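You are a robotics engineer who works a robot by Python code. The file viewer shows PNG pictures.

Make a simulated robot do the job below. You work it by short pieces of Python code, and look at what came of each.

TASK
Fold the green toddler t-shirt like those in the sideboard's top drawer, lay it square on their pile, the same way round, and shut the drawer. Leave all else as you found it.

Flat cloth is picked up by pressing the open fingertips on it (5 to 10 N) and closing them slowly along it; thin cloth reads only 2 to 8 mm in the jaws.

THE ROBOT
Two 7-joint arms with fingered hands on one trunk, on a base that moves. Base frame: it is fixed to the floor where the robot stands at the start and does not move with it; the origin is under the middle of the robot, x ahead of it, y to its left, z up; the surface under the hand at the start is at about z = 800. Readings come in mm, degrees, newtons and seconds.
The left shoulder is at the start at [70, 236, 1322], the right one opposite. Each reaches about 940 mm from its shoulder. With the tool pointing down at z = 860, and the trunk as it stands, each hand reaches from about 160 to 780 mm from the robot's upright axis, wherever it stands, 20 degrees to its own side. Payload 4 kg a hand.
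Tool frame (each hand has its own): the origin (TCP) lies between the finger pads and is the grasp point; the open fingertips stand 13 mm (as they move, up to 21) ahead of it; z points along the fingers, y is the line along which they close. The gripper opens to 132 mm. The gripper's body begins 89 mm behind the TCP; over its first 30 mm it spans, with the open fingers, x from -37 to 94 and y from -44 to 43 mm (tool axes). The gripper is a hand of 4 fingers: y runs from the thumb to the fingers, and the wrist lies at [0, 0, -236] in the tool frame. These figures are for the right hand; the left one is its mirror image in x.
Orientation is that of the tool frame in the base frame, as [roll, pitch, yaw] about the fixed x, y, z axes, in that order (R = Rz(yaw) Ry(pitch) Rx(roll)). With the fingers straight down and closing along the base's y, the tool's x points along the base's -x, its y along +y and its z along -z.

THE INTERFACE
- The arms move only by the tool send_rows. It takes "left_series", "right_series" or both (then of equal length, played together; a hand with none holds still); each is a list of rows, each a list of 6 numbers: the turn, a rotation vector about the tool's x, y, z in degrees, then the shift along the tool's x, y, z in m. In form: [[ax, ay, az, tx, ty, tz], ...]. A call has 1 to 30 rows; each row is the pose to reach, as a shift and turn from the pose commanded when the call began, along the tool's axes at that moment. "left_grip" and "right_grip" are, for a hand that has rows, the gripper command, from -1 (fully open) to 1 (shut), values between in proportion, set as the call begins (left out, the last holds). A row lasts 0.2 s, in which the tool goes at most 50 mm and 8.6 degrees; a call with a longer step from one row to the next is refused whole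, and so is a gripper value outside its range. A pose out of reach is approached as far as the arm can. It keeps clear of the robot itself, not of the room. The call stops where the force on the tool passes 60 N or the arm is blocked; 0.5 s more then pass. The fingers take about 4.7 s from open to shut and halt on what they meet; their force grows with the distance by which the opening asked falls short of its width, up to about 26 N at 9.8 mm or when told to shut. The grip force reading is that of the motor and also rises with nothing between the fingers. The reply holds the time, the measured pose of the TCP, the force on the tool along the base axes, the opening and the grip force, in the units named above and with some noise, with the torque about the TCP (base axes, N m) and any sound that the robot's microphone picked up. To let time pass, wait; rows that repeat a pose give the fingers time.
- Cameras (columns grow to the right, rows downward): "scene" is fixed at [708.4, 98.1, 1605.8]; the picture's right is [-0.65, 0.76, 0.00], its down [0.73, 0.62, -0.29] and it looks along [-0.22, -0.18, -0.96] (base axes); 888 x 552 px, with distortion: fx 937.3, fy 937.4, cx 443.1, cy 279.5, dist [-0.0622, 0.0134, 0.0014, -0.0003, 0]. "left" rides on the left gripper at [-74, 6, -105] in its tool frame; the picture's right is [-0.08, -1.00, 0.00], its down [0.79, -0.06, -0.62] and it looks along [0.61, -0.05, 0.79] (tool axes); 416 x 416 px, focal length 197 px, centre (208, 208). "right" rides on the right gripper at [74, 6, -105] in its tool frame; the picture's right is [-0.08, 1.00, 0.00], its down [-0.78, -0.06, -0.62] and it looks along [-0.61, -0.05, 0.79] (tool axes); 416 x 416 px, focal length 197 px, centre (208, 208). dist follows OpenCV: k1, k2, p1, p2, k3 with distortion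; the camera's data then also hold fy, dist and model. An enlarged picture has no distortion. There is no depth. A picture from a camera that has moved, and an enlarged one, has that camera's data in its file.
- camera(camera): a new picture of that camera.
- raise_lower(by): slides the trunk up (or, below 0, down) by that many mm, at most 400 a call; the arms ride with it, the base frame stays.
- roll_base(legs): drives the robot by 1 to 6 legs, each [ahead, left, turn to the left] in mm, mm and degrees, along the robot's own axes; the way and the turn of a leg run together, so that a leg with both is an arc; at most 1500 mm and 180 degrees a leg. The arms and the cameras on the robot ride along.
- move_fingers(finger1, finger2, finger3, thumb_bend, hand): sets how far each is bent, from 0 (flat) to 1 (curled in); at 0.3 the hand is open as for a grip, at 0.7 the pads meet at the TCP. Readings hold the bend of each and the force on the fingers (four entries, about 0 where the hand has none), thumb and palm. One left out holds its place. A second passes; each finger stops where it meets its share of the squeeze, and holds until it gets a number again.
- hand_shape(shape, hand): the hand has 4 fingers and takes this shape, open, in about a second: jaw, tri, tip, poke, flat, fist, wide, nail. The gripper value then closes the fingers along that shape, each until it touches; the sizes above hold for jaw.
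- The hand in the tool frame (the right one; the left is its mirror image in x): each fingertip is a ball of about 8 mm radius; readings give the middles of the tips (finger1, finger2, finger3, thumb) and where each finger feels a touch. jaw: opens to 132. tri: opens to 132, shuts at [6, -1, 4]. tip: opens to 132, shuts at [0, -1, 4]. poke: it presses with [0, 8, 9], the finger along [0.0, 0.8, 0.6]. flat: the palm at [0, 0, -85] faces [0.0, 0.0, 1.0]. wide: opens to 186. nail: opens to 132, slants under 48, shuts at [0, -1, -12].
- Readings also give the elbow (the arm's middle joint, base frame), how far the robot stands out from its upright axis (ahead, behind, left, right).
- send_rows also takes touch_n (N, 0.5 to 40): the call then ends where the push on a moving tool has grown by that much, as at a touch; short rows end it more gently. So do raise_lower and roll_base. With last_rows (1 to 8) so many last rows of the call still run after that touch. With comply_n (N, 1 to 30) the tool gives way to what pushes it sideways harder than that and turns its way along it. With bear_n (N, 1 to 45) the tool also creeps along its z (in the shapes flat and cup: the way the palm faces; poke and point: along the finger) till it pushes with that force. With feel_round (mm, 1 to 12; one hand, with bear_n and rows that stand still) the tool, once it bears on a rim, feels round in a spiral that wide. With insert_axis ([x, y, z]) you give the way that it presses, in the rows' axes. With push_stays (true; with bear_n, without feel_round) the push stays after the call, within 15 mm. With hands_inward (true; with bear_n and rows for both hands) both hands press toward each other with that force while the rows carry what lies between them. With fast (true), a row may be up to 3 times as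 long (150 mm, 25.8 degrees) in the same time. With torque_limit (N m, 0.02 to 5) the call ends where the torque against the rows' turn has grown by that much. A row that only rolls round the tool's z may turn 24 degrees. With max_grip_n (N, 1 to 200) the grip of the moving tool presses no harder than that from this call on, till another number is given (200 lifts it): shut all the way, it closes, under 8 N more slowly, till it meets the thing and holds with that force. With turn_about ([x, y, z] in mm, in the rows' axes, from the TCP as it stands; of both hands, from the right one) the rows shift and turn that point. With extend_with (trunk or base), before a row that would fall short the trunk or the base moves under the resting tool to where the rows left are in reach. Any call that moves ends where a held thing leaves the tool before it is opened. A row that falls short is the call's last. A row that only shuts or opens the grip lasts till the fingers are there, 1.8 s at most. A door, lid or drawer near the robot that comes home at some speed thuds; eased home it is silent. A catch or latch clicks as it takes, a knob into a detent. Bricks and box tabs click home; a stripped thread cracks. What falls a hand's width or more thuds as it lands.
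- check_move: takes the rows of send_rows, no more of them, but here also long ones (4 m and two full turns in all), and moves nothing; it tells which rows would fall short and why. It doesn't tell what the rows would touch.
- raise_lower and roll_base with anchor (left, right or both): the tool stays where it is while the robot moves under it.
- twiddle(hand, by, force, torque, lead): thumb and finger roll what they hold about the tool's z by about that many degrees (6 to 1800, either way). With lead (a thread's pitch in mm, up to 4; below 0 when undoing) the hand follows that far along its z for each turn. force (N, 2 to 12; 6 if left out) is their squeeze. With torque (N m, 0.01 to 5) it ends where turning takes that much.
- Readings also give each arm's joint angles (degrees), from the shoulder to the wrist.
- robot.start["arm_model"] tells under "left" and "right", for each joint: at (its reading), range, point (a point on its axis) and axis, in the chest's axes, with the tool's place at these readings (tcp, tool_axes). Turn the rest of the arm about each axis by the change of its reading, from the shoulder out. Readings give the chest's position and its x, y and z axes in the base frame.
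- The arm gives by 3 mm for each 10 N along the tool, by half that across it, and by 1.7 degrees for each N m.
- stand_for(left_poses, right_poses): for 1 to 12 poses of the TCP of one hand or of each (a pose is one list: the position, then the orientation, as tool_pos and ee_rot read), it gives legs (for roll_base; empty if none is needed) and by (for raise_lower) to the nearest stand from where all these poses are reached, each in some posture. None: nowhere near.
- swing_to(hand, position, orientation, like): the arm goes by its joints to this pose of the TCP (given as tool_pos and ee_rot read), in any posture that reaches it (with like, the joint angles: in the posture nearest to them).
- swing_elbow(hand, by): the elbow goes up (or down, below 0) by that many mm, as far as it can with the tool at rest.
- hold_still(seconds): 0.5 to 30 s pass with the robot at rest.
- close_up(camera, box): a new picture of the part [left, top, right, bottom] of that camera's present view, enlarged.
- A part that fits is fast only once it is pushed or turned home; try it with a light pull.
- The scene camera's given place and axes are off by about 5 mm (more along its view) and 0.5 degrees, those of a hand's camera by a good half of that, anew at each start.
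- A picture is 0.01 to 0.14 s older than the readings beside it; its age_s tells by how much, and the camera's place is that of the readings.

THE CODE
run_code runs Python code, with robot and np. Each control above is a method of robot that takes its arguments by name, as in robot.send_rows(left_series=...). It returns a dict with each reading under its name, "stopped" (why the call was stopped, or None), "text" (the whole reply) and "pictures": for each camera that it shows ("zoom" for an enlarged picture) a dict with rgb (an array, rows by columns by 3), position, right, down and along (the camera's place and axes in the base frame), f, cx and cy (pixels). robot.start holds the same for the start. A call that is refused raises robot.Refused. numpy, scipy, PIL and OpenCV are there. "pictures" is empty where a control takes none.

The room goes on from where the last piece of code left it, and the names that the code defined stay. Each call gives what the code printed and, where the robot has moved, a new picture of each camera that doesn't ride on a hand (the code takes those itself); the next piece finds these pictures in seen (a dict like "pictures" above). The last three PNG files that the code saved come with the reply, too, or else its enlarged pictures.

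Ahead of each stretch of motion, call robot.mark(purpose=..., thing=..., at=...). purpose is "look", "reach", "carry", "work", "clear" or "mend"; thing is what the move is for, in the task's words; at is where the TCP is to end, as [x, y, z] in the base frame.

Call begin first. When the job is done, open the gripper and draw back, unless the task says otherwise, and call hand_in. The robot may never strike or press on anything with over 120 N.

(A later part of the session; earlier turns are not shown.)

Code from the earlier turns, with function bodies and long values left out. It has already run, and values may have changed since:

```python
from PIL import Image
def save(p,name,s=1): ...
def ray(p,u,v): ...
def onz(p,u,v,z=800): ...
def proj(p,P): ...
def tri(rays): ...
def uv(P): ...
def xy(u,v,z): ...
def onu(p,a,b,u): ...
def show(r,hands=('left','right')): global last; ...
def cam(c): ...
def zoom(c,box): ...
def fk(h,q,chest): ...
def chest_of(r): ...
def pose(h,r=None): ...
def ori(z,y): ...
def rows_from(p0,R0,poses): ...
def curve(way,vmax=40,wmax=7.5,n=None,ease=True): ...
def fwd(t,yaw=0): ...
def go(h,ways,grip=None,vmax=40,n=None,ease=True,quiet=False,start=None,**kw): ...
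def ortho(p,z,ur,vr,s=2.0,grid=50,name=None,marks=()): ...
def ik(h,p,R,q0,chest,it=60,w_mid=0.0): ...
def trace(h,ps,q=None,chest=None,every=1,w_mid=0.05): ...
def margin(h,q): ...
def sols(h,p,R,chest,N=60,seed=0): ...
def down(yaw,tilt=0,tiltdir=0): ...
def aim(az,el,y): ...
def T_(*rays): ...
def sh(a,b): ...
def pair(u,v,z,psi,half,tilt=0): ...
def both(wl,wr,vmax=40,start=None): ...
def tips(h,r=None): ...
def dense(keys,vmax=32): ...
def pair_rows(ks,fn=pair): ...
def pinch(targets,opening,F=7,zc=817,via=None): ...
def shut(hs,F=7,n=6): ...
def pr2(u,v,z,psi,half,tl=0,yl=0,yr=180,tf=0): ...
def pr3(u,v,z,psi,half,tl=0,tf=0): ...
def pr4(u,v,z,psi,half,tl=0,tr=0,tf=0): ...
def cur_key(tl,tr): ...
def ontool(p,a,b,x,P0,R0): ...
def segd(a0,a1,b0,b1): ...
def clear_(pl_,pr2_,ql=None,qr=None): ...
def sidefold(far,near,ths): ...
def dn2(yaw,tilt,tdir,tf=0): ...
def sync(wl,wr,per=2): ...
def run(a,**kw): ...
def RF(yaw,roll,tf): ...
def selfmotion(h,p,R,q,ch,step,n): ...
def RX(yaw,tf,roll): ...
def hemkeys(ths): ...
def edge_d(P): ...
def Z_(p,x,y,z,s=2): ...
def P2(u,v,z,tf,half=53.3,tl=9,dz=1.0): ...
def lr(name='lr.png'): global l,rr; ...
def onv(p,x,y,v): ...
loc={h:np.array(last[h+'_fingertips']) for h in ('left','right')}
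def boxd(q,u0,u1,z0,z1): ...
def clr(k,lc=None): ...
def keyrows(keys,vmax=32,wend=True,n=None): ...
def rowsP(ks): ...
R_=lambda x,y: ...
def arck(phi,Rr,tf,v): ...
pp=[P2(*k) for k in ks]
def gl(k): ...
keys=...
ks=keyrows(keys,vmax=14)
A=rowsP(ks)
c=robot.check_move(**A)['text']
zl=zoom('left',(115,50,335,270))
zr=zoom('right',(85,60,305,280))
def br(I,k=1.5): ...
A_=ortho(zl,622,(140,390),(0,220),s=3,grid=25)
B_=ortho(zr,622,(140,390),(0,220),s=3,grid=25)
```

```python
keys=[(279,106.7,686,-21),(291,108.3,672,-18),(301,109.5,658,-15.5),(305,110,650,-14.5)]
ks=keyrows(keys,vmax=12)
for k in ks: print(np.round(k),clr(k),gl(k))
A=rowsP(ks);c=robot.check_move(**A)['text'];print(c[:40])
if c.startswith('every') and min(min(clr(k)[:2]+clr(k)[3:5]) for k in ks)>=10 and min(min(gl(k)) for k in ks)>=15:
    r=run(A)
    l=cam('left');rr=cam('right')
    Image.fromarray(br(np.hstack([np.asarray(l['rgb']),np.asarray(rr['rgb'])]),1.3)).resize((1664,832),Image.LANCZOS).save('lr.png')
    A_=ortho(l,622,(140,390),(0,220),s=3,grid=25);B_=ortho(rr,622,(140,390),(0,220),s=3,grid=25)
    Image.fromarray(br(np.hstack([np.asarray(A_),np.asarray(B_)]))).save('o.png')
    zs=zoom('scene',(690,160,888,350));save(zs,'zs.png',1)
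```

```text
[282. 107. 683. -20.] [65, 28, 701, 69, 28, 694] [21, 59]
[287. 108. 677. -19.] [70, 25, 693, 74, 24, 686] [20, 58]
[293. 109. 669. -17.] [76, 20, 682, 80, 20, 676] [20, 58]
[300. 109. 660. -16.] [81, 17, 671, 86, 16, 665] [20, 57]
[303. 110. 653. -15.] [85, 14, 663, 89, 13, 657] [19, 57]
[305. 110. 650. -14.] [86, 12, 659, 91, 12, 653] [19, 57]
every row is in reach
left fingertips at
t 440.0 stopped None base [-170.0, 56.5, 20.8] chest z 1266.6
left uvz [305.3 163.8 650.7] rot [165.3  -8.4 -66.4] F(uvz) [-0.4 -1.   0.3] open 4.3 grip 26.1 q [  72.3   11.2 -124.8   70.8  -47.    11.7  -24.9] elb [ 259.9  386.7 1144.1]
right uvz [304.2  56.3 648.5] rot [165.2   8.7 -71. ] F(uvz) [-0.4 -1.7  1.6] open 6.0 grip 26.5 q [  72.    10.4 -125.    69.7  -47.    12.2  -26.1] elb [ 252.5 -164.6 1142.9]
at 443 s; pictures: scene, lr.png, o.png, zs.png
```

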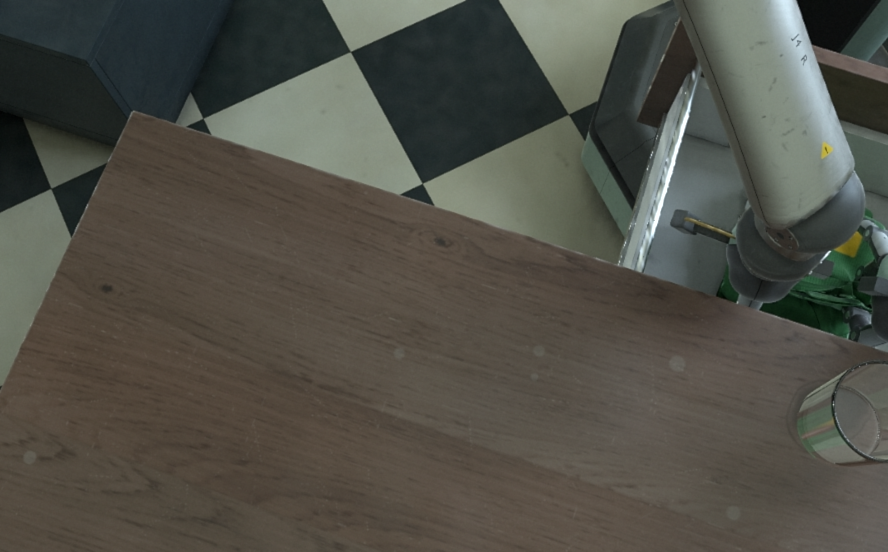

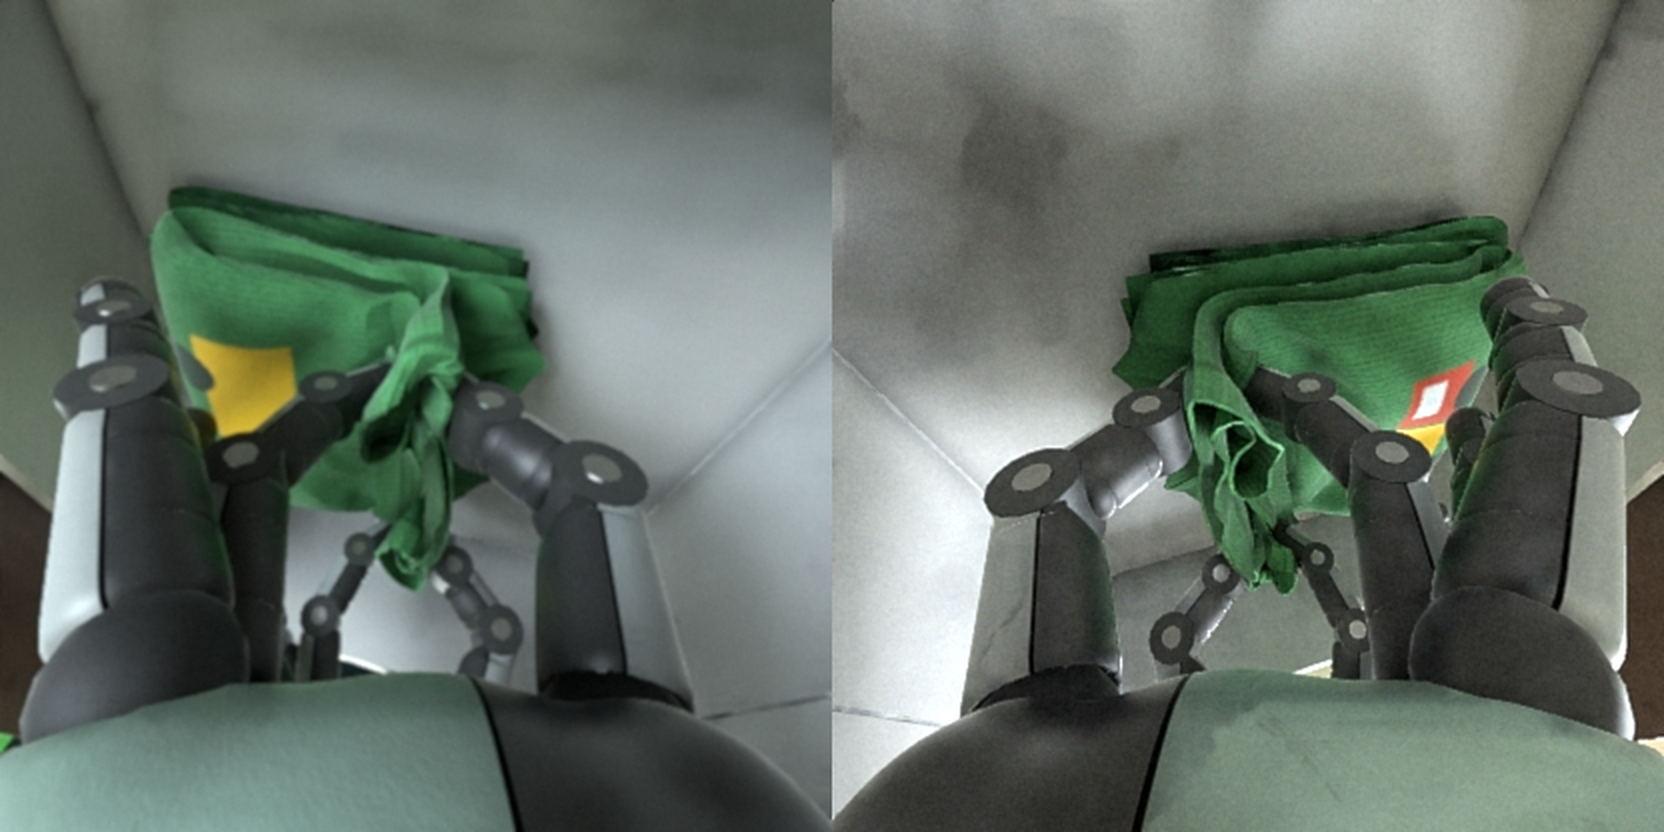

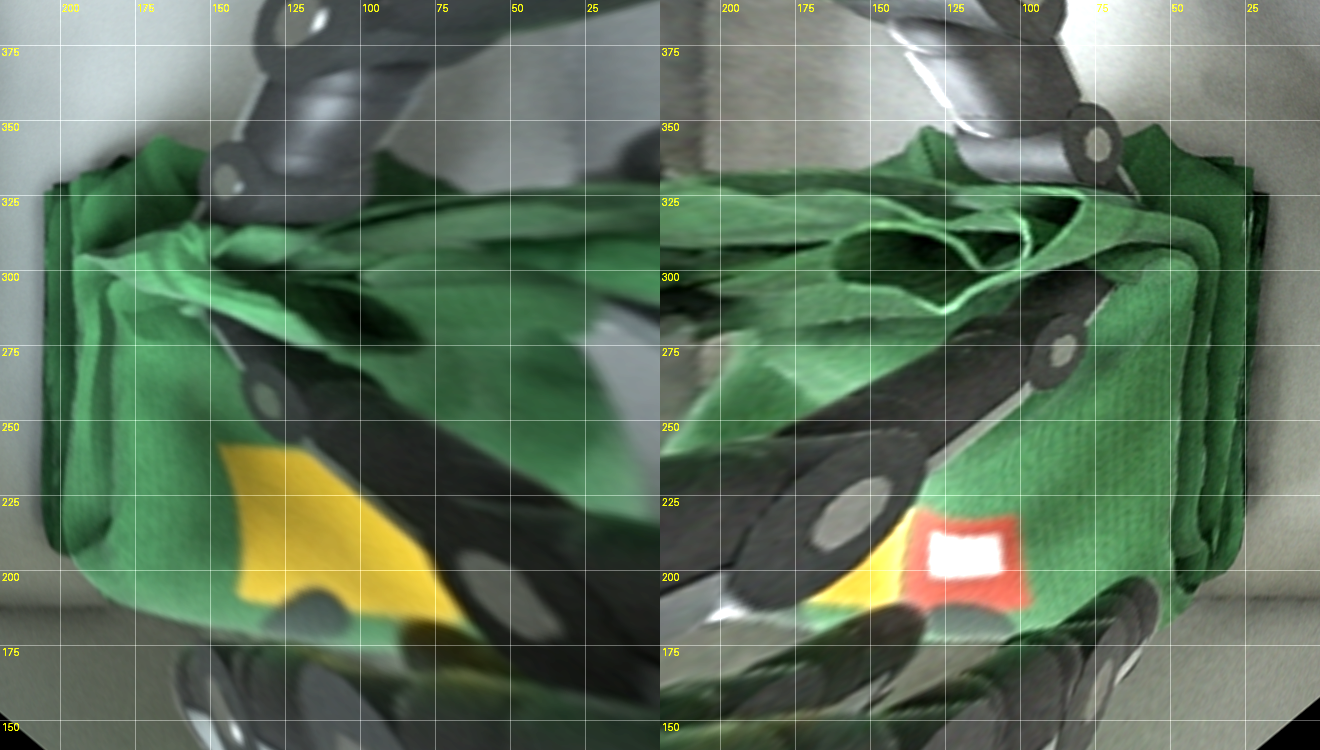

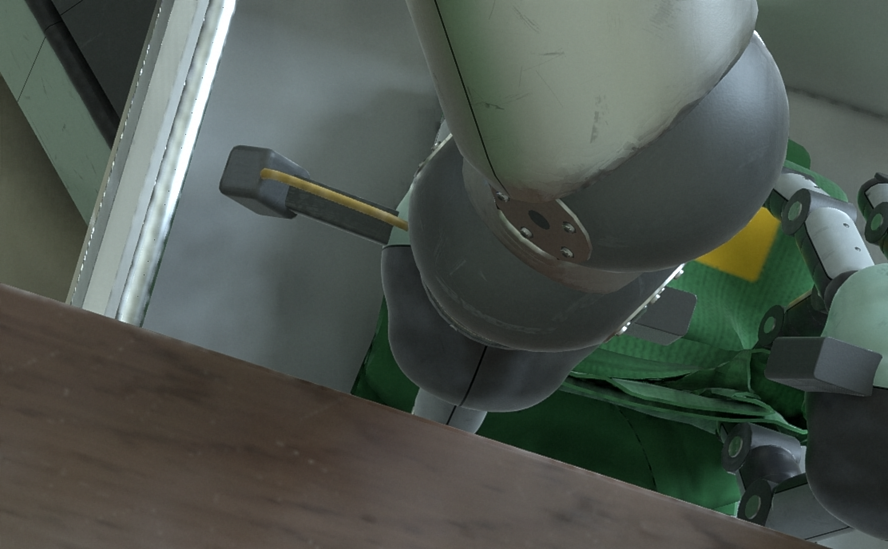

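```python
print('my left fold corner',T_(ray(zs,843,192),ray(l,160/2,222/2)),T_(ray(zs,843,192),ray(l,153/2,245/2)))
print('pile left corner',T_(ray(zs,806,152),ray(l,172/2,212/2)))
print('yellow corner',T_(ray(zs,757,282),ray(l,291/2,349/2)))
print('red corner',T_(ray(l,215/2,455/2),ray(rr,(1400-832)/2,428/2)))
for z_ in (625,635,645):
    print(z_,'front silhouette L',[uv(onz(l,x/2,y/2,z_)).round()[:2].tolist() for x,y in ((152,245),(160,290),(180,360))],'R',[uv(onz(rr,(x-832)/2,y/2,z_)).round()[:2].tolist() for x,y in ((1523,265),(1478,370))])
zl=zoom('left',(150,130,270,300));zr=zoom('right',(150,130,270,300))
Image.fromarray(br(np.hstack([np.asarray(zl['rgb']),np.asarray(zr['rgb'])]),1.3)).resize((1664,832),Image.LANCZOS).save('lr.png')
print(np.asarray(zl['rgb']).shape)
```

```text
my left fold corner (array([196.7, 190.3, 620.3]), array([0.1, 0.1])) (array([201.5, 186.8, 631. ]), array([0.4, 0.4]))
pile left corner (array([172.7, 181.6, 591.9]), array([2.7, 2.7]))
yellow corner (array([252.4, 160. , 637.6]), array([0.4, 0.4]))
red corner (array([227.7, 107.8, 651.1]), array([12.3, 12.3]))
625 front silhouette L [[194.0, 183.0], [189.0, 164.0], [182.0, 125.0]] R [[187.0, 47.0], [186.0, 101.0]]
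635 front silhouette L [[205.0, 189.0], [200.0, 171.0], [194.0, 136.0]] R [[199.0, 41.0], [198.0, 90.0]]
645 front silhouette L [[216.0, 195.0], [211.0, 179.0], [206.0, 147.0]] R [[211.0, 34.0], [210.0, 78.0]]
(416, 416, 3)
at 447 s; pictures: lr.png
```

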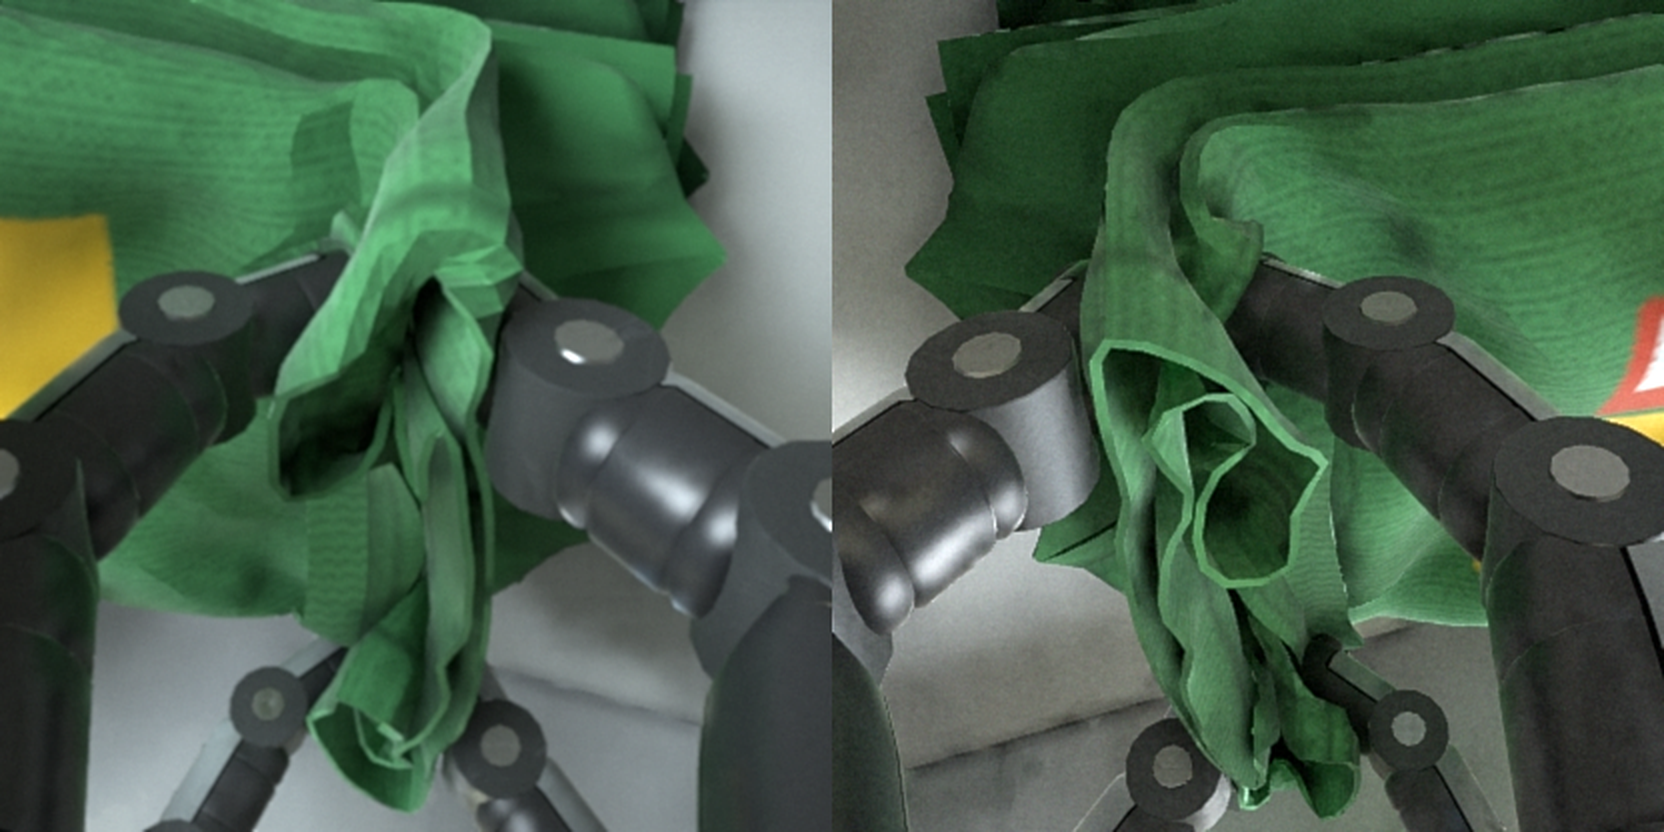

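```python
locO={'left':np.array([[-23.2,103.2,-12.9],[-0.6,24.2,5.1],[22.3,101.5,-12.4],[0.8,-24.8,2.6]]),'right':np.array([[22.8,102.7,-12.5],[0.1,23.6,5.1],[-22.8,95.9,-5.7],[1.1,-25.6,3.1]])}
def clr(k,lc=None,kn=75):
    out=[]
    for h,(p,R) in zip(('left','right'),P2(*k)):
        L=(lc or loc)[h];W=p+L@R.T
        sp=min(boxd(uv(w),104,128,500,777) for w in W[[0,2]])-8
        body=min(boxd(uv(p+R@np.array([0,-y,-z])),404,900,773,801) for y,z in [(kn,35),(kn,55),(kn-10,70),(50,90)]+[(46,z) for z in range(100,200,10)]+[(56,z) for z in range(200,290,15)])
        out+=[round(sp),round(body),round(min(uv(w)[2] for w in W[[0,2]])-8)]
    return out
path=[(304.5,649,-14.3),(304.5,648,-14),(306,647.3,-13.2),(310,647,-11.3),(316,647,-8.6),(323.5,647,-5.3),(332,647,-1.6),(340.5,647.3,2),(348,648.5,5.3),(353,652,7.5),(354,659,8),(350,671,7),(341,688,5),(329,706,3),(316,723,1),(306,736,0),(301,742,0)]
ks=[(u,110,z,tf) for u,z,tf in path]
for k in ks: print(np.round(k),clr(k,locO),gl(k))
A=rowsP(ks);c=robot.check_move(**A)['text'];print(c[:40])
if c.startswith('every') and min(min(clr(k,locO)[:2]+clr(k,locO)[3:5]) for k in ks)>=10 and min(min(gl(k)) for k in ks)>=15:
    robot.mark(purpose='clear',thing='green t-shirt on the pile',at=[float(x) for x in xy(301,163,743)])
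    g=1-33/66
    r=run(A,left_grip=g,right_grip=g)
    l=cam('left');rr=cam('right')
    Image.fromarray(br(np.hstack([np.asarray(l['rgb']),np.asarray(rr['rgb'])]),1.3)).resize((1664,832),Image.LANCZOS).save('lr.png')
    A_=ortho(l,625,(140,390),(0,220),s=3,grid=25);B_=ortho(rr,625,(140,390),(0,220),s=3,grid=25)
    Image.fromarray(br(np.hstack([np.asarray(A_),np.asarray(B_)]))).save('o.png')
    zs=zoom('scene',(690,160,888,350));save(zs,'zs.png',1)
```

```text
[304. 110. 649. -14.] [71, 13, 676, 71, 13, 673] [21, 58]
[304. 110. 648. -14.] [71, 14, 675, 71, 14, 671] [22, 58]
[306. 110. 647. -13.] [72, 15, 673, 72, 15, 669] [23, 60]
[310. 110. 647. -11.] [75, 16, 669, 75, 16, 666] [27, 63]
[316. 110. 647.  -9.] [79, 18, 664, 80, 18, 661] [32, 66]
[324. 110. 647.  -5.] [86, 20, 659, 86, 20, 656] [37, 71]
[332. 110. 647.  -2.] [93, 22, 652, 94, 22, 650] [44, 77]
[340. 110. 647.   2.] [101, 22, 646, 102, 22, 643] [50, 82]
[348. 110. 648.   5.] [108, 21, 641, 109, 21, 639] [56, 87]
[353. 110. 652.   8.] [113, 21, 641, 114, 21, 638] [60, 90]
[354 110 659   8] [115, 20, 647, 115, 20, 644] [61, 91]
[350 110 671   7] [110, 17, 660, 111, 18, 658] [61, 91]
[341 110 688   5] [101, 10, 681, 102, 12, 679] [62, 92]
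[329 110 706   3] [89, 8, 703, 90, 10, 700] [68, 97]
[316 110 723   1] [77, 14, 723, 77, 14, 721] [77, 104]
[306 110 736   0] [67, 23, 738, 67, 23, 736] [87, 113]
[301 110 742   0] [62, 28, 744, 62, 28, 742] [94, 119]
every row is in reach
left fingertips at
at 450 s; pictures: scene
```

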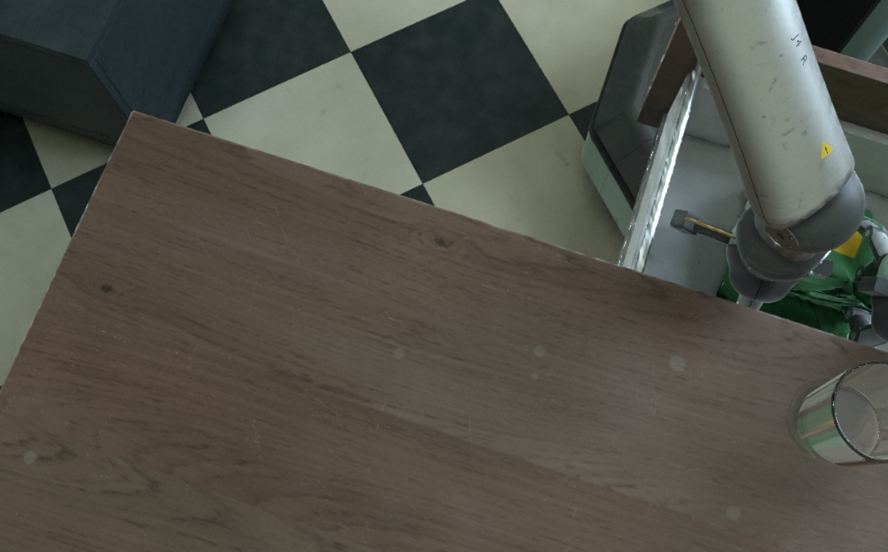

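```python
path=path[:10]+[(353,659,8),(346,671,7),(334,686,5),(319,703,3),(306,720,1.5),(297,734,0.5),(293,740,0)]
ks=[(u,110,z,tf) for u,z,tf in path]
for k in ks[9:]: print(np.round(k),clr(k,locO),gl(k))
A=rowsP(ks);c=robot.check_move(**A)['text'];print(c[:40])
if c.startswith('every') and min(min(clr(k,locO)[:2]+clr(k,locO)[3:5]) for k in ks)>=10 and min(min(gl(k)) for k in ks)>=15:
    robot.mark(purpose='clear',thing='green t-shirt on the pile',at=[float(x) for x in xy(293,163,741)])
    g=1-33/66
    r=run(A,left_grip=g,right_grip=g)
    l=cam('left');rr=cam('right')
    Image.fromarray(br(np.hstack([np.asarray(l['rgb']),np.asarray(rr['rgb'])]),1.3)).resize((1664,832),Image.LANCZOS).save('lr.png')
    A_=ortho(l,625,(140,390),(0,220),s=3,grid=25);B_=ortho(rr,625,(140,390),(0,220),s=3,grid=25)
    Image.fromarray(br(np.hstack([np.asarray(A_),np.asarray(B_)]))).save('o.png')
    zs=zoom('scene',(690,160,888,350));save(zs,'zs.png',1)
```

```text
[353. 110. 652.   8.] [113, 21, 641, 114, 21, 638] [60, 90]
[353 110 659   8] [114, 21, 647, 114, 21, 644] [62, 92]
[346 110 671   7] [106, 20, 660, 107, 21, 658] [65, 94]
[334 110 686   5] [94, 16, 679, 95, 18, 677] [69, 98]
[319 110 703   3] [79, 17, 700, 80, 18, 697] [77, 105]
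[306. 110. 720.   2.] [67, 24, 719, 67, 24, 717] [88, 114]
[297. 110. 734.   0.] [58, 32, 735, 58, 32, 733] [97, 122]
[293 110 740   0] [54, 36, 742, 54, 36, 740] [101, 125]
every row is in reach
left fingertips at
t 453.4 stopped None base [-170.0, 56.5, 20.8] chest z 1265.3
left uvz [292.6 164.3 741.5] rot [-179.9   -9.   -68.5] F(uvz) [ 0.2 -0.5  0.1] open 32.4 grip 0.0 q [  80.    23.3 -117.9  101.9  -51.3  -13.5  -14.7] elb [ 259.8  456.7 1193.8]
right uvz [293.7  57.3 739.7] rot [-179.8    8.8  -68.7] F(uvz) [ 0.2 -1.2  0.3] open 32.9 grip 0.0 q [  80.8   21.9 -119.3  100.9  -50.2  -12.5  -15.4] elb [ 254.4 -230.6 1196.9]
at 453 s; pictures: scene, lr.png, o.png, zs.png
```

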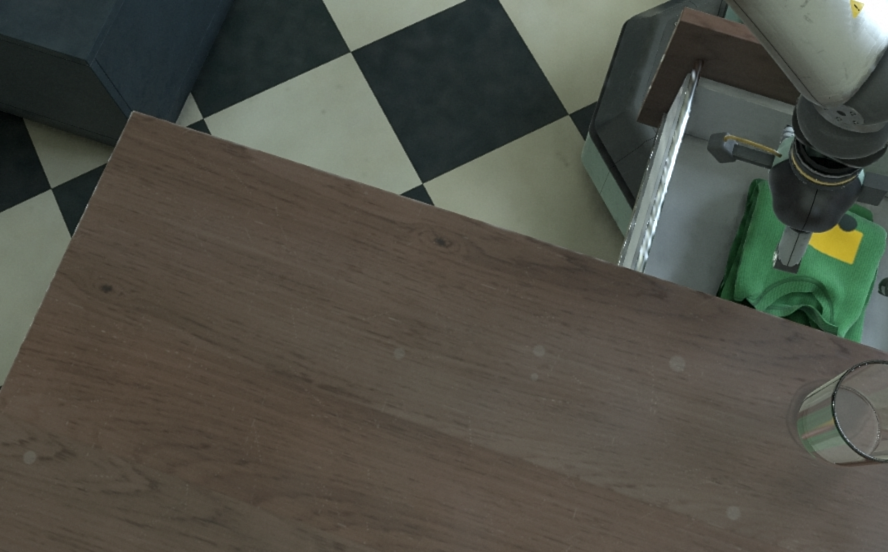

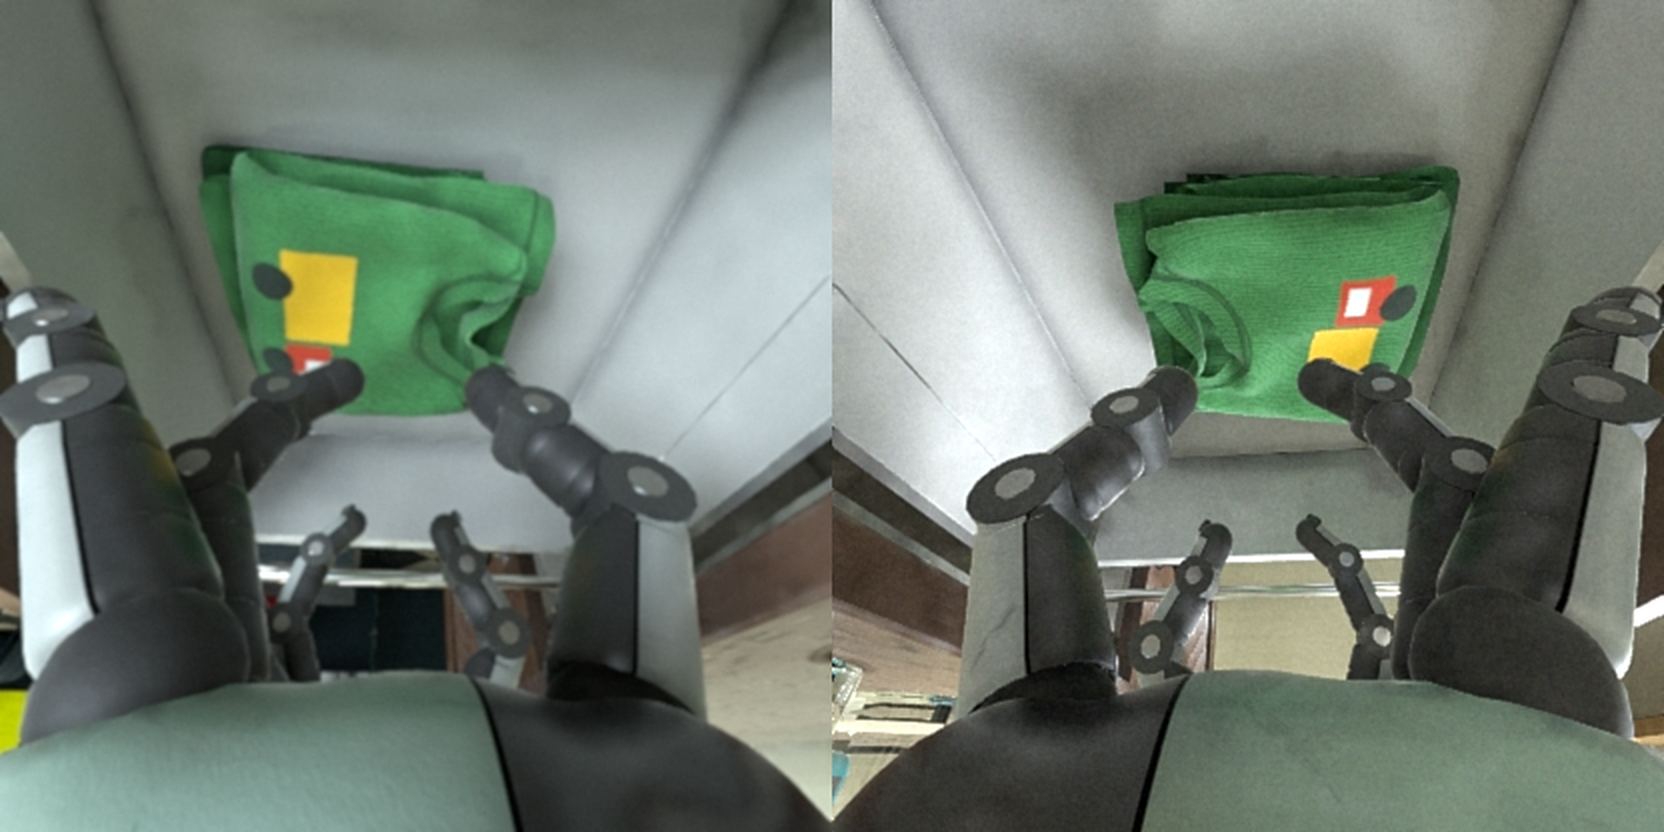

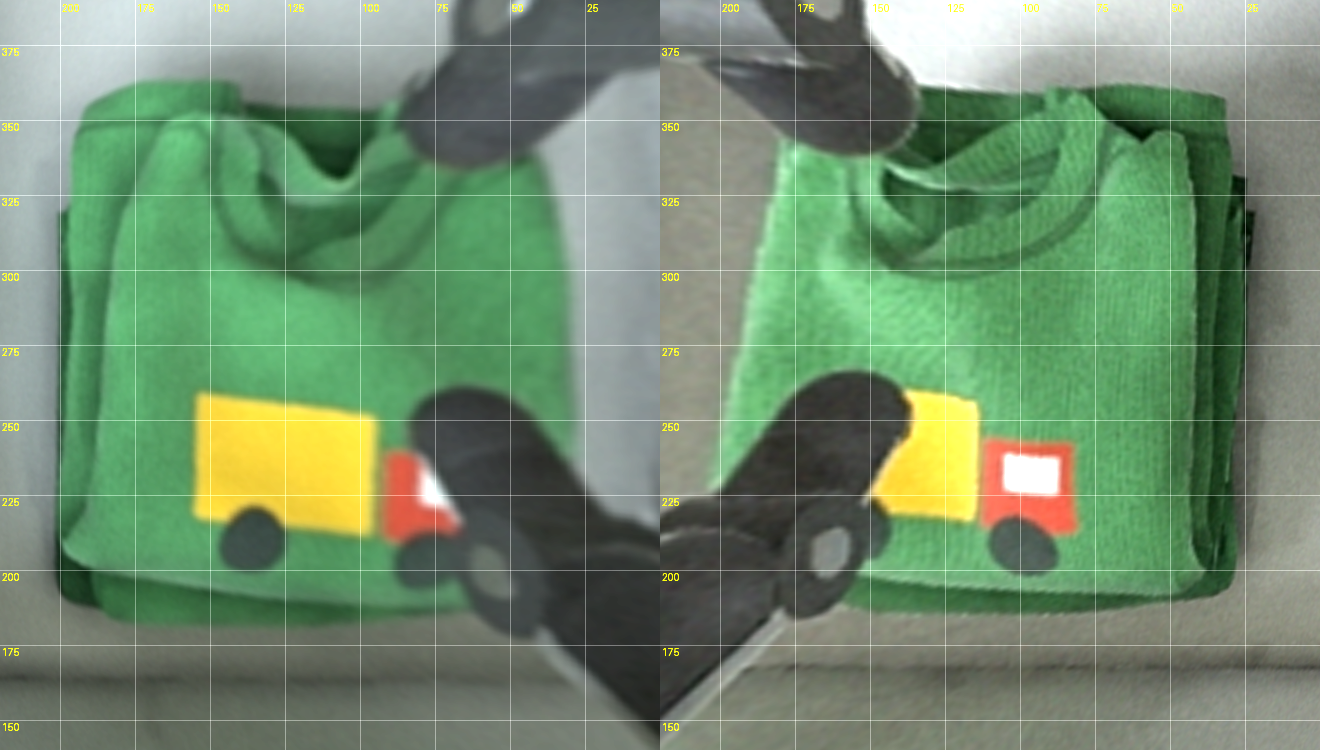

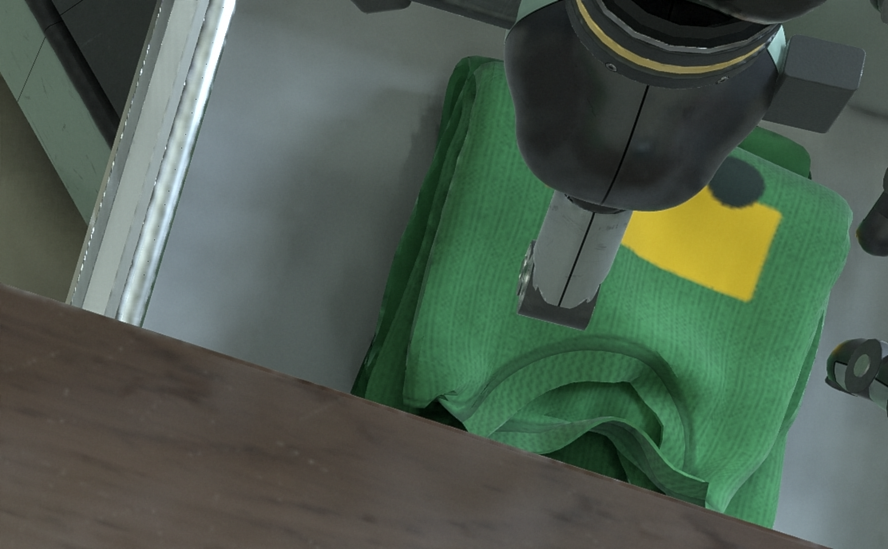

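```python
zl=zoom('left',(90,45,290,245));zr=zoom('right',(125,50,325,250))
Image.fromarray(br(zl['rgb'],1.3)).resize((1040,1040),Image.LANCZOS).save('zl.png')
Image.fromarray(br(zr['rgb'],1.4)).resize((1040,1040),Image.LANCZOS).save('zr.png')
ortho(zs,622,(140,390),(0,220),s=3,grid=25,name='os.png')
```

```text
at 453 s; pictures: zl.png, zr.png, os.png
```

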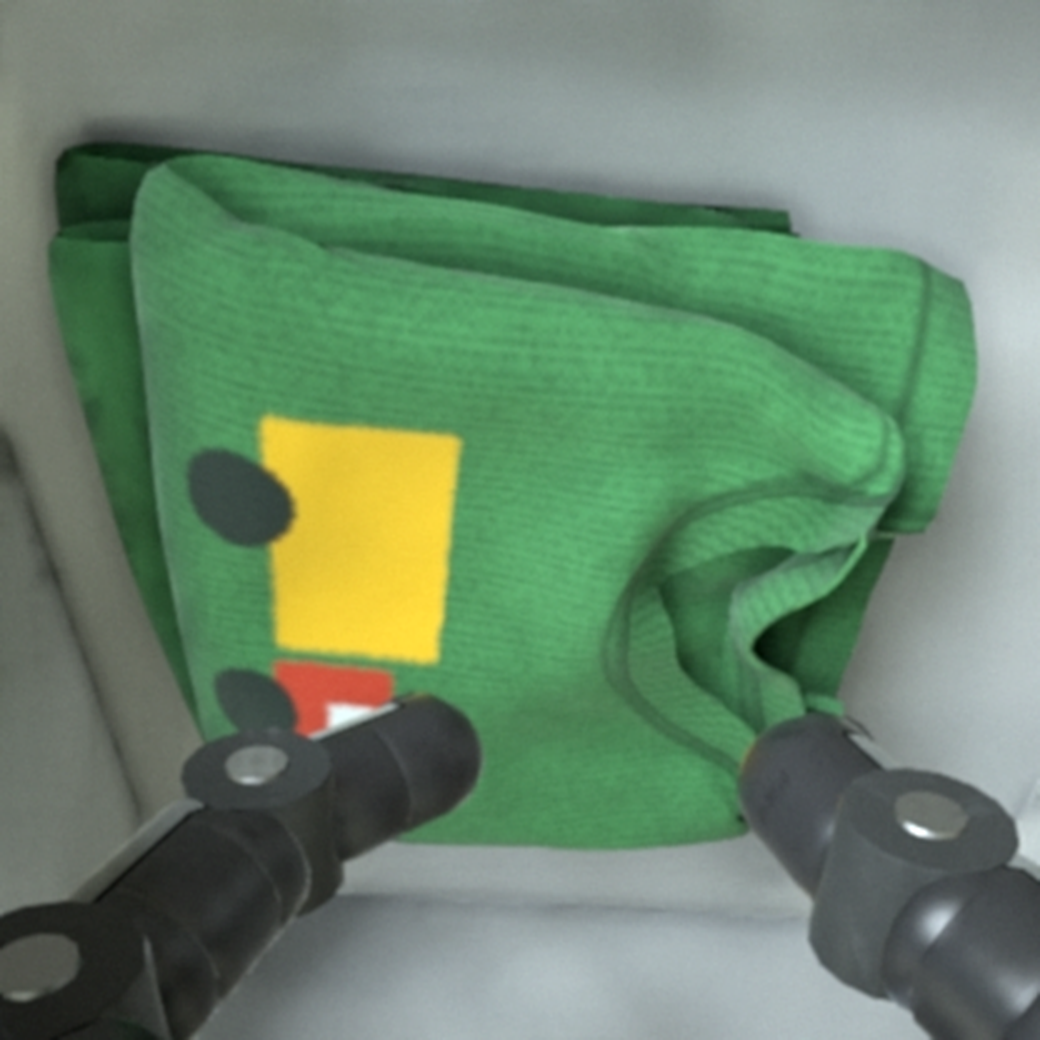

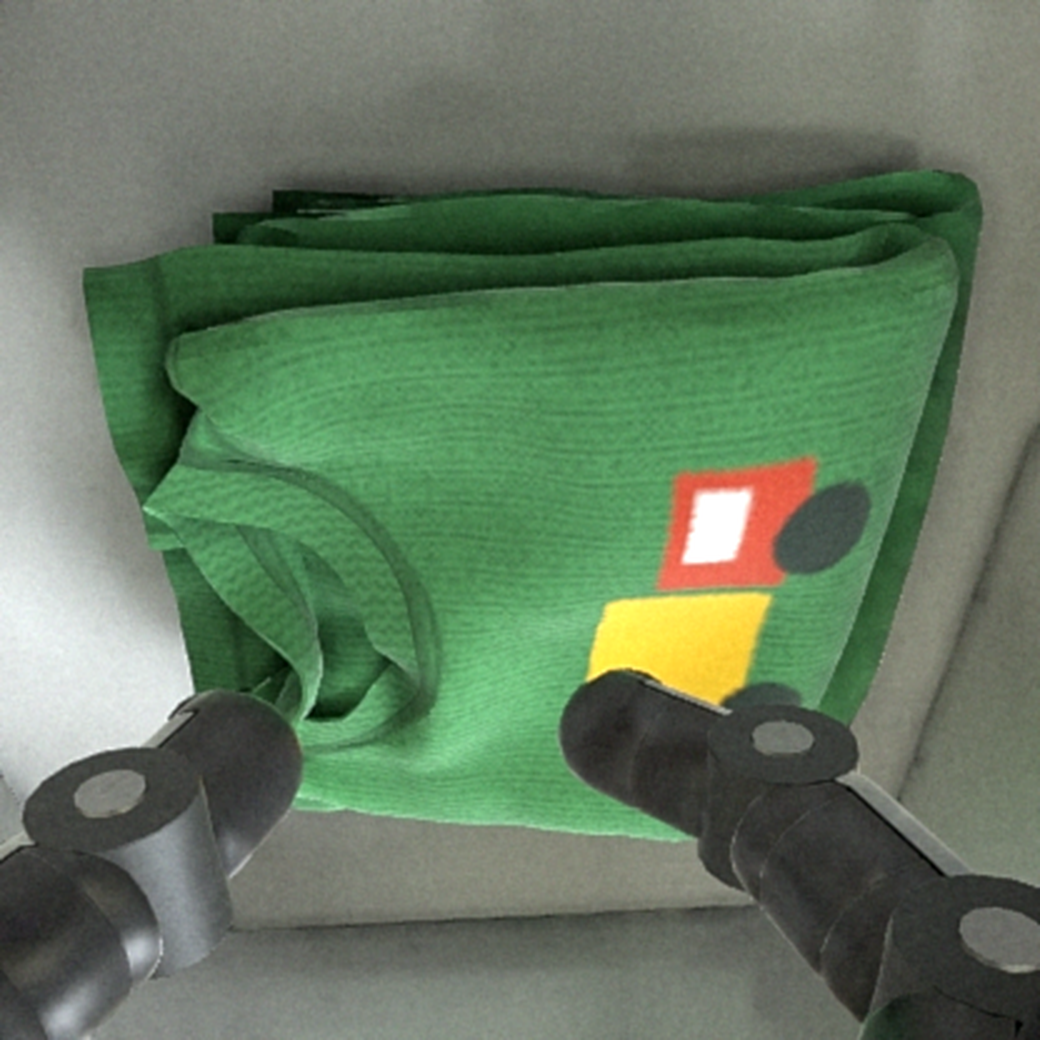

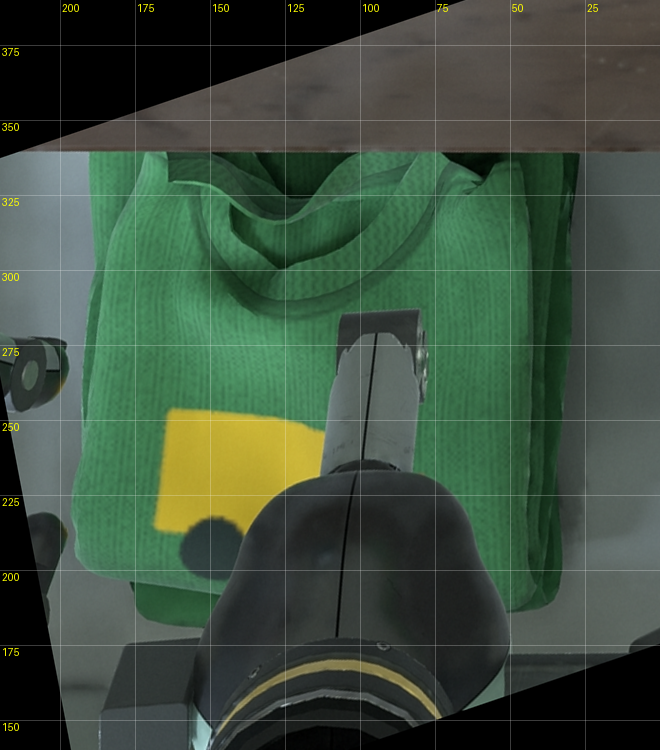

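```python
L_=lambda x,y: ray(zl,x/2.5,y/2.5)
R_=lambda x,y: ray(zr,x/2.5,y/2.5)
S_=lambda x,y: ray(zs,x,y)
np.set_printoptions(precision=1,suppress=True)
print('yellow back-left',T_(L_(461,437),S_(751,301)))
print('yellow front-left',T_(L_(261,416),S_(782,213)))
print('yellow back-right',T_(L_(438,662),R_(606,602)))
print('yellow front-right',T_(L_(277,648),R_(770,594)))
print('red back-left',T_(L_(392,673),R_(660,588)))
print('fold left corner',T_(L_(160,168),S_(850,212)))
print('fold right corner',T_(R_(935,238),S_(480,66)))
print('collar front bottom',T_(L_(607,640),R_(440,660),S_(605,336)))
print('collar back top',T_(L_(750,645),R_(322,665),S_(603,420)))
print('right shoulder',T_(R_(172,345),S_(408,402)))
for z_ in (605,612,620):
    print(z_,'hem L',[uv(onz(zl,x/2.5,y/2.5,z_)).round()[:2].tolist() for x,y in ((965,285),(975,380),(930,530),(890,545),(838,695))],'hem R',[uv(onz(zr,x/2.5,y/2.5,z_)).round()[:2].tolist() for x,y in ((83,270),(110,430),(150,545),(192,690))])
    print('   pile',[uv(onz(zl,x/2.5,y/2.5,z_)).round()[:2].tolist() for x,y in ((52,245),(120,545))],[uv(onz(zr,x/2.5,y/2.5,z_)).round()[:2].tolist() for x,y in ((213,213),(978,200),(925,510))])
```

```text
yellow back-left (array([260.8, 159.6, 637.7]), array([0.5, 0.5]))
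yellow front-left (array([223.4, 162.4, 641.1]), array([0.3, 0.3]))
yellow back-right (array([256. , 105.7, 638.9]), array([1.6, 1.6]))
yellow front-right (array([219.1, 106.8, 639. ]), array([1.8, 1.8]))
red back-left (array([244.8, 102.3, 639.9]), array([1.2, 1.2]))
fold left corner (array([204. , 195.7, 617.4]), array([1.4, 1.4]))
fold right corner (array([197.1,  40.3, 628.1]), array([2.7, 2.7]))
collar front bottom (array([294.1, 113.5, 640.6]), array([2.3, 3.7, 4.5]))
collar back top (array([325.2, 116.6, 639.6]), array([1.2, 1.2, 0.8]))
right shoulder (array([340.9,  44.5, 635.8]), array([1.4, 1.4]))
605 hem L [[362.0, 185.0], [370.0, 166.0], [372.0, 130.0], [363.0, 125.0], [361.0, 78.0]] hem R [[364.0, 38.0], [369.0, 72.0], [368.0, 103.0], [369.0, 150.0]]
   pile [[176.0, 177.0], [171.0, 109.0]] [[335.0, 30.0], [183.0, 40.0], [175.0, 109.0]]
612 hem L [[360.0, 187.0], [368.0, 169.0], [369.0, 134.0], [361.0, 129.0], [359.0, 83.0]] hem R [[361.0, 36.0], [366.0, 69.0], [365.0, 99.0], [366.0, 144.0]]
   pile [[179.0, 180.0], [174.0, 114.0]] [[333.0, 28.0], [186.0, 38.0], [179.0, 105.0]]
620 hem L [[357.0, 190.0], [365.0, 172.0], [366.0, 138.0], [358.0, 134.0], [356.0, 89.0]] hem R [[359.0, 34.0], [363.0, 66.0], [363.0, 94.0], [364.0, 138.0]]
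   pile [[183.0, 182.0], [178.0, 119.0]] [[331.0, 26.0], [190.0, 35.0], [182.0, 100.0]]
at 453 s; pictures: none, as the robot has not moved
```

```python
wl=[(xy(280,153,745),down(148,6,270)),(xy(250,130,722),down(108,2,270)),(xy(230,116,680),down(91)),(xy(228,115,644),down(90))]
wr=[(xy(285,35,762),dn2(180,9,90,0)),(xy(262,0,800),dn2(180,9,90,0)),(xy(240,-25,825),dn2(180,9,90,0))]
a=both(wl,wr,vmax=24);n=len(a['left_series'])
pl=curve([pose('left')]+wl,vmax=24,n=n);pr_=curve([pose('right')]+wr,vmax=24,n=n)
for (p,R),(p2,R2) in zip(pl,pr_):
    W=p+locO['left']@R.T;cm=uv(p+R@np.array([-98,6,-105]))
    print(uv(p).round(),'spare',[uv(w).round().tolist() for w in W[[0,2]]],'cam',cm.round(),'| R',uv(p2).round())
_=clear_(pl,pr_)
c=robot.check_move(**a)['text'];print(n,c[:60])
```

```text
[292. 164. 742.] spare [[190.0, 193.0, 751.0], [190.0, 148.0, 757.0]] cam [290. 277. 831.] | R [293.  55. 742.]
[290. 162. 743.] spare [[191.0, 200.0, 751.0], [187.0, 155.0, 757.0]] cam [298. 274. 833.] | R [291.  50. 747.]
[288. 160. 744.] spare [[194.0, 210.0, 751.0], [184.0, 166.0, 756.0]] cam [307. 269. 836.] | R [289.  44. 753.]
[285. 157. 745.] spare [[198.0, 218.0, 751.0], [182.0, 176.0, 755.0]] cam [316. 262. 838.] | R [286.  38. 759.]
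[282. 154. 745.] spare [[202.0, 225.0, 750.0], [182.0, 185.0, 754.0]] cam [324. 254. 840.] | R [284.  32. 765.]
[278. 151. 745.] spare [[208.0, 231.0, 750.0], [183.0, 194.0, 753.0]] cam [331. 244. 841.] | R [280.  26. 772.]
[274. 148. 743.] spare [[214.0, 236.0, 749.0], [184.0, 202.0, 751.0]] cam [337. 232. 841.] | R [277.  20. 778.]
[269. 144. 740.] spare [[220.0, 239.0, 746.0], [186.0, 208.0, 748.0]] cam [341. 219. 839.] | R [273.  14. 784.]
[263. 140. 735.] spare [[227.0, 240.0, 742.0], [189.0, 214.0, 743.0]] cam [343. 204. 836.] | R [269.   9. 791.]
[257. 135. 729.] spare [[233.0, 239.0, 737.0], [193.0, 217.0, 738.0]] cam [343. 188. 832.] | R [264.   3. 797.]
[251. 130. 723.] spare [[240.0, 236.0, 732.0], [197.0, 220.0, 732.0]] cam [342. 171. 826.] | R [260.  -2. 802.]
[242. 124. 710.] spare [[244.0, 230.0, 721.0], [199.0, 219.0, 721.0]] cam [337. 152. 815.] | R [256.  -8. 808.]
[232. 118. 691.] spare [[247.0, 222.0, 703.0], [202.0, 217.0, 702.0]] cam [330. 132. 795.] | R [251. -13. 814.]
[229. 116. 670.] spare [[251.0, 219.0, 683.0], [206.0, 217.0, 682.0]] cam [327. 123. 775.] | R [246. -19. 819.]
[228. 115. 653.] spare [[251.0, 218.0, 665.0], [205.0, 216.0, 665.0]] cam [326. 121. 758.] | R [242. -23. 823.]
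[228. 115. 644.] spare [[251.0, 218.0, 657.0], [206.0, 216.0, 656.0]] cam [326. 121. 749.] | R [240. -25. 825.]
[(109, 0, 0), (112, 0, 0), (116, 0, 0), (120, 0, 0), (124, 0, 0), (128, 0, 0), (130, 0, 0), (133, 0, 0), (134, 0, 0), (135, 0, 0), (136, 0, 0), (135, 0, 0), (133, 0, 0), (136, 0, 0), (139, 0, 0), (141, 0, 0)]
[  57.   10. -106.   84.  -65.  -30. -108.] [  80.   43. -105.  123.  -66.  -16.  -15.]
16 every row is in reach
left fingertips at the last pose, as n
at 453 s; pictures: scene
```

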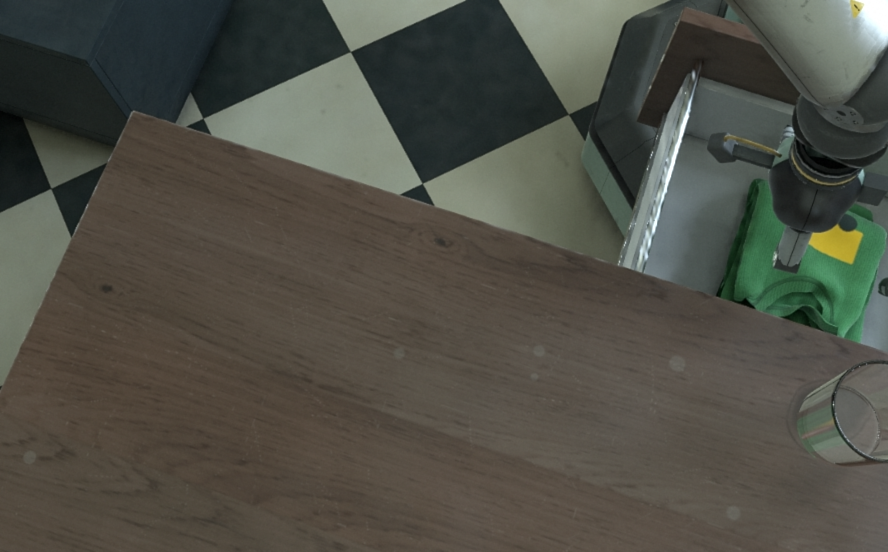

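```python
robot.mark(purpose='mend',thing='green t-shirt: square it on the pile',at=[float(x) for x in xy(207,112,627)])
r=run(a,left_grip=1-80/66)
rr0=cam('right')
p0,R0=pose('left')
rw=rows_from(p0,R0,curve([(p0,R0),(xy(228,115,636),down(90))],n=2))
r=run(dict(left_series=rw+[rw[-1]]*4),bear_n=2)
print(tips('left').round(1),r['left_finger forces'])
l=cam('left');rr=cam('right')
Image.fromarray(br(np.hstack([np.asarray(l['rgb']),np.asarray(rr['rgb'])]),1.3)).resize((1664,832),Image.LANCZOS).save('lr.png')
zs=zoom('scene',(690,160,888,350));save(zs,'zs.png',1)
```

```text
t 457.1 stopped None base [-170.0, 56.5, 20.8] chest z 1265.9
left uvz [228.4 113.8 643.9] rot [-179.8   -0.1 -158.5] F(uvz) [-0.1 -0.6  0.9] open 80.4 grip 0.0 q [  70.8    2.8 -127.3   87.7  -50.9  -17.8  -94.1] elb [ 257.5  336.3 1134.2]
right uvz [240.4 -26.4 824.2] rot [-179.9    8.9  -68.2] F(uvz) [ 0.2 -1.1  0.1] open 32.9 grip 0.0 q [  91.8   39.7 -120.4  124.4  -55.5  -13.5  -12.3] elb [ 212.4 -327.1 1258.8]
t 458.6 stopped None base [-170.0, 56.5, 20.8] chest z 1265.9
left uvz [228.1 115.1 639.5] rot [-179.8   -0.1 -158.4] F(uvz) [ 0.1 -0.6  1.8] open 79.0 grip 0.1 q [  70.4    2.9 -127.7   87.3  -50.3  -18.   -94.4] elb [ 256.8  337.4 1131.1]
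[[251.7 216.3 648.9]
 [228.2 163.3 634.6]
 [204.1 218.2 651.4]
 [228.2  65.3 635.4]] [0.0, 0.0, 0.0, 0.0, 0.1, 0.0]
at 459 s; pictures: scene, lr.png, zs.png
```

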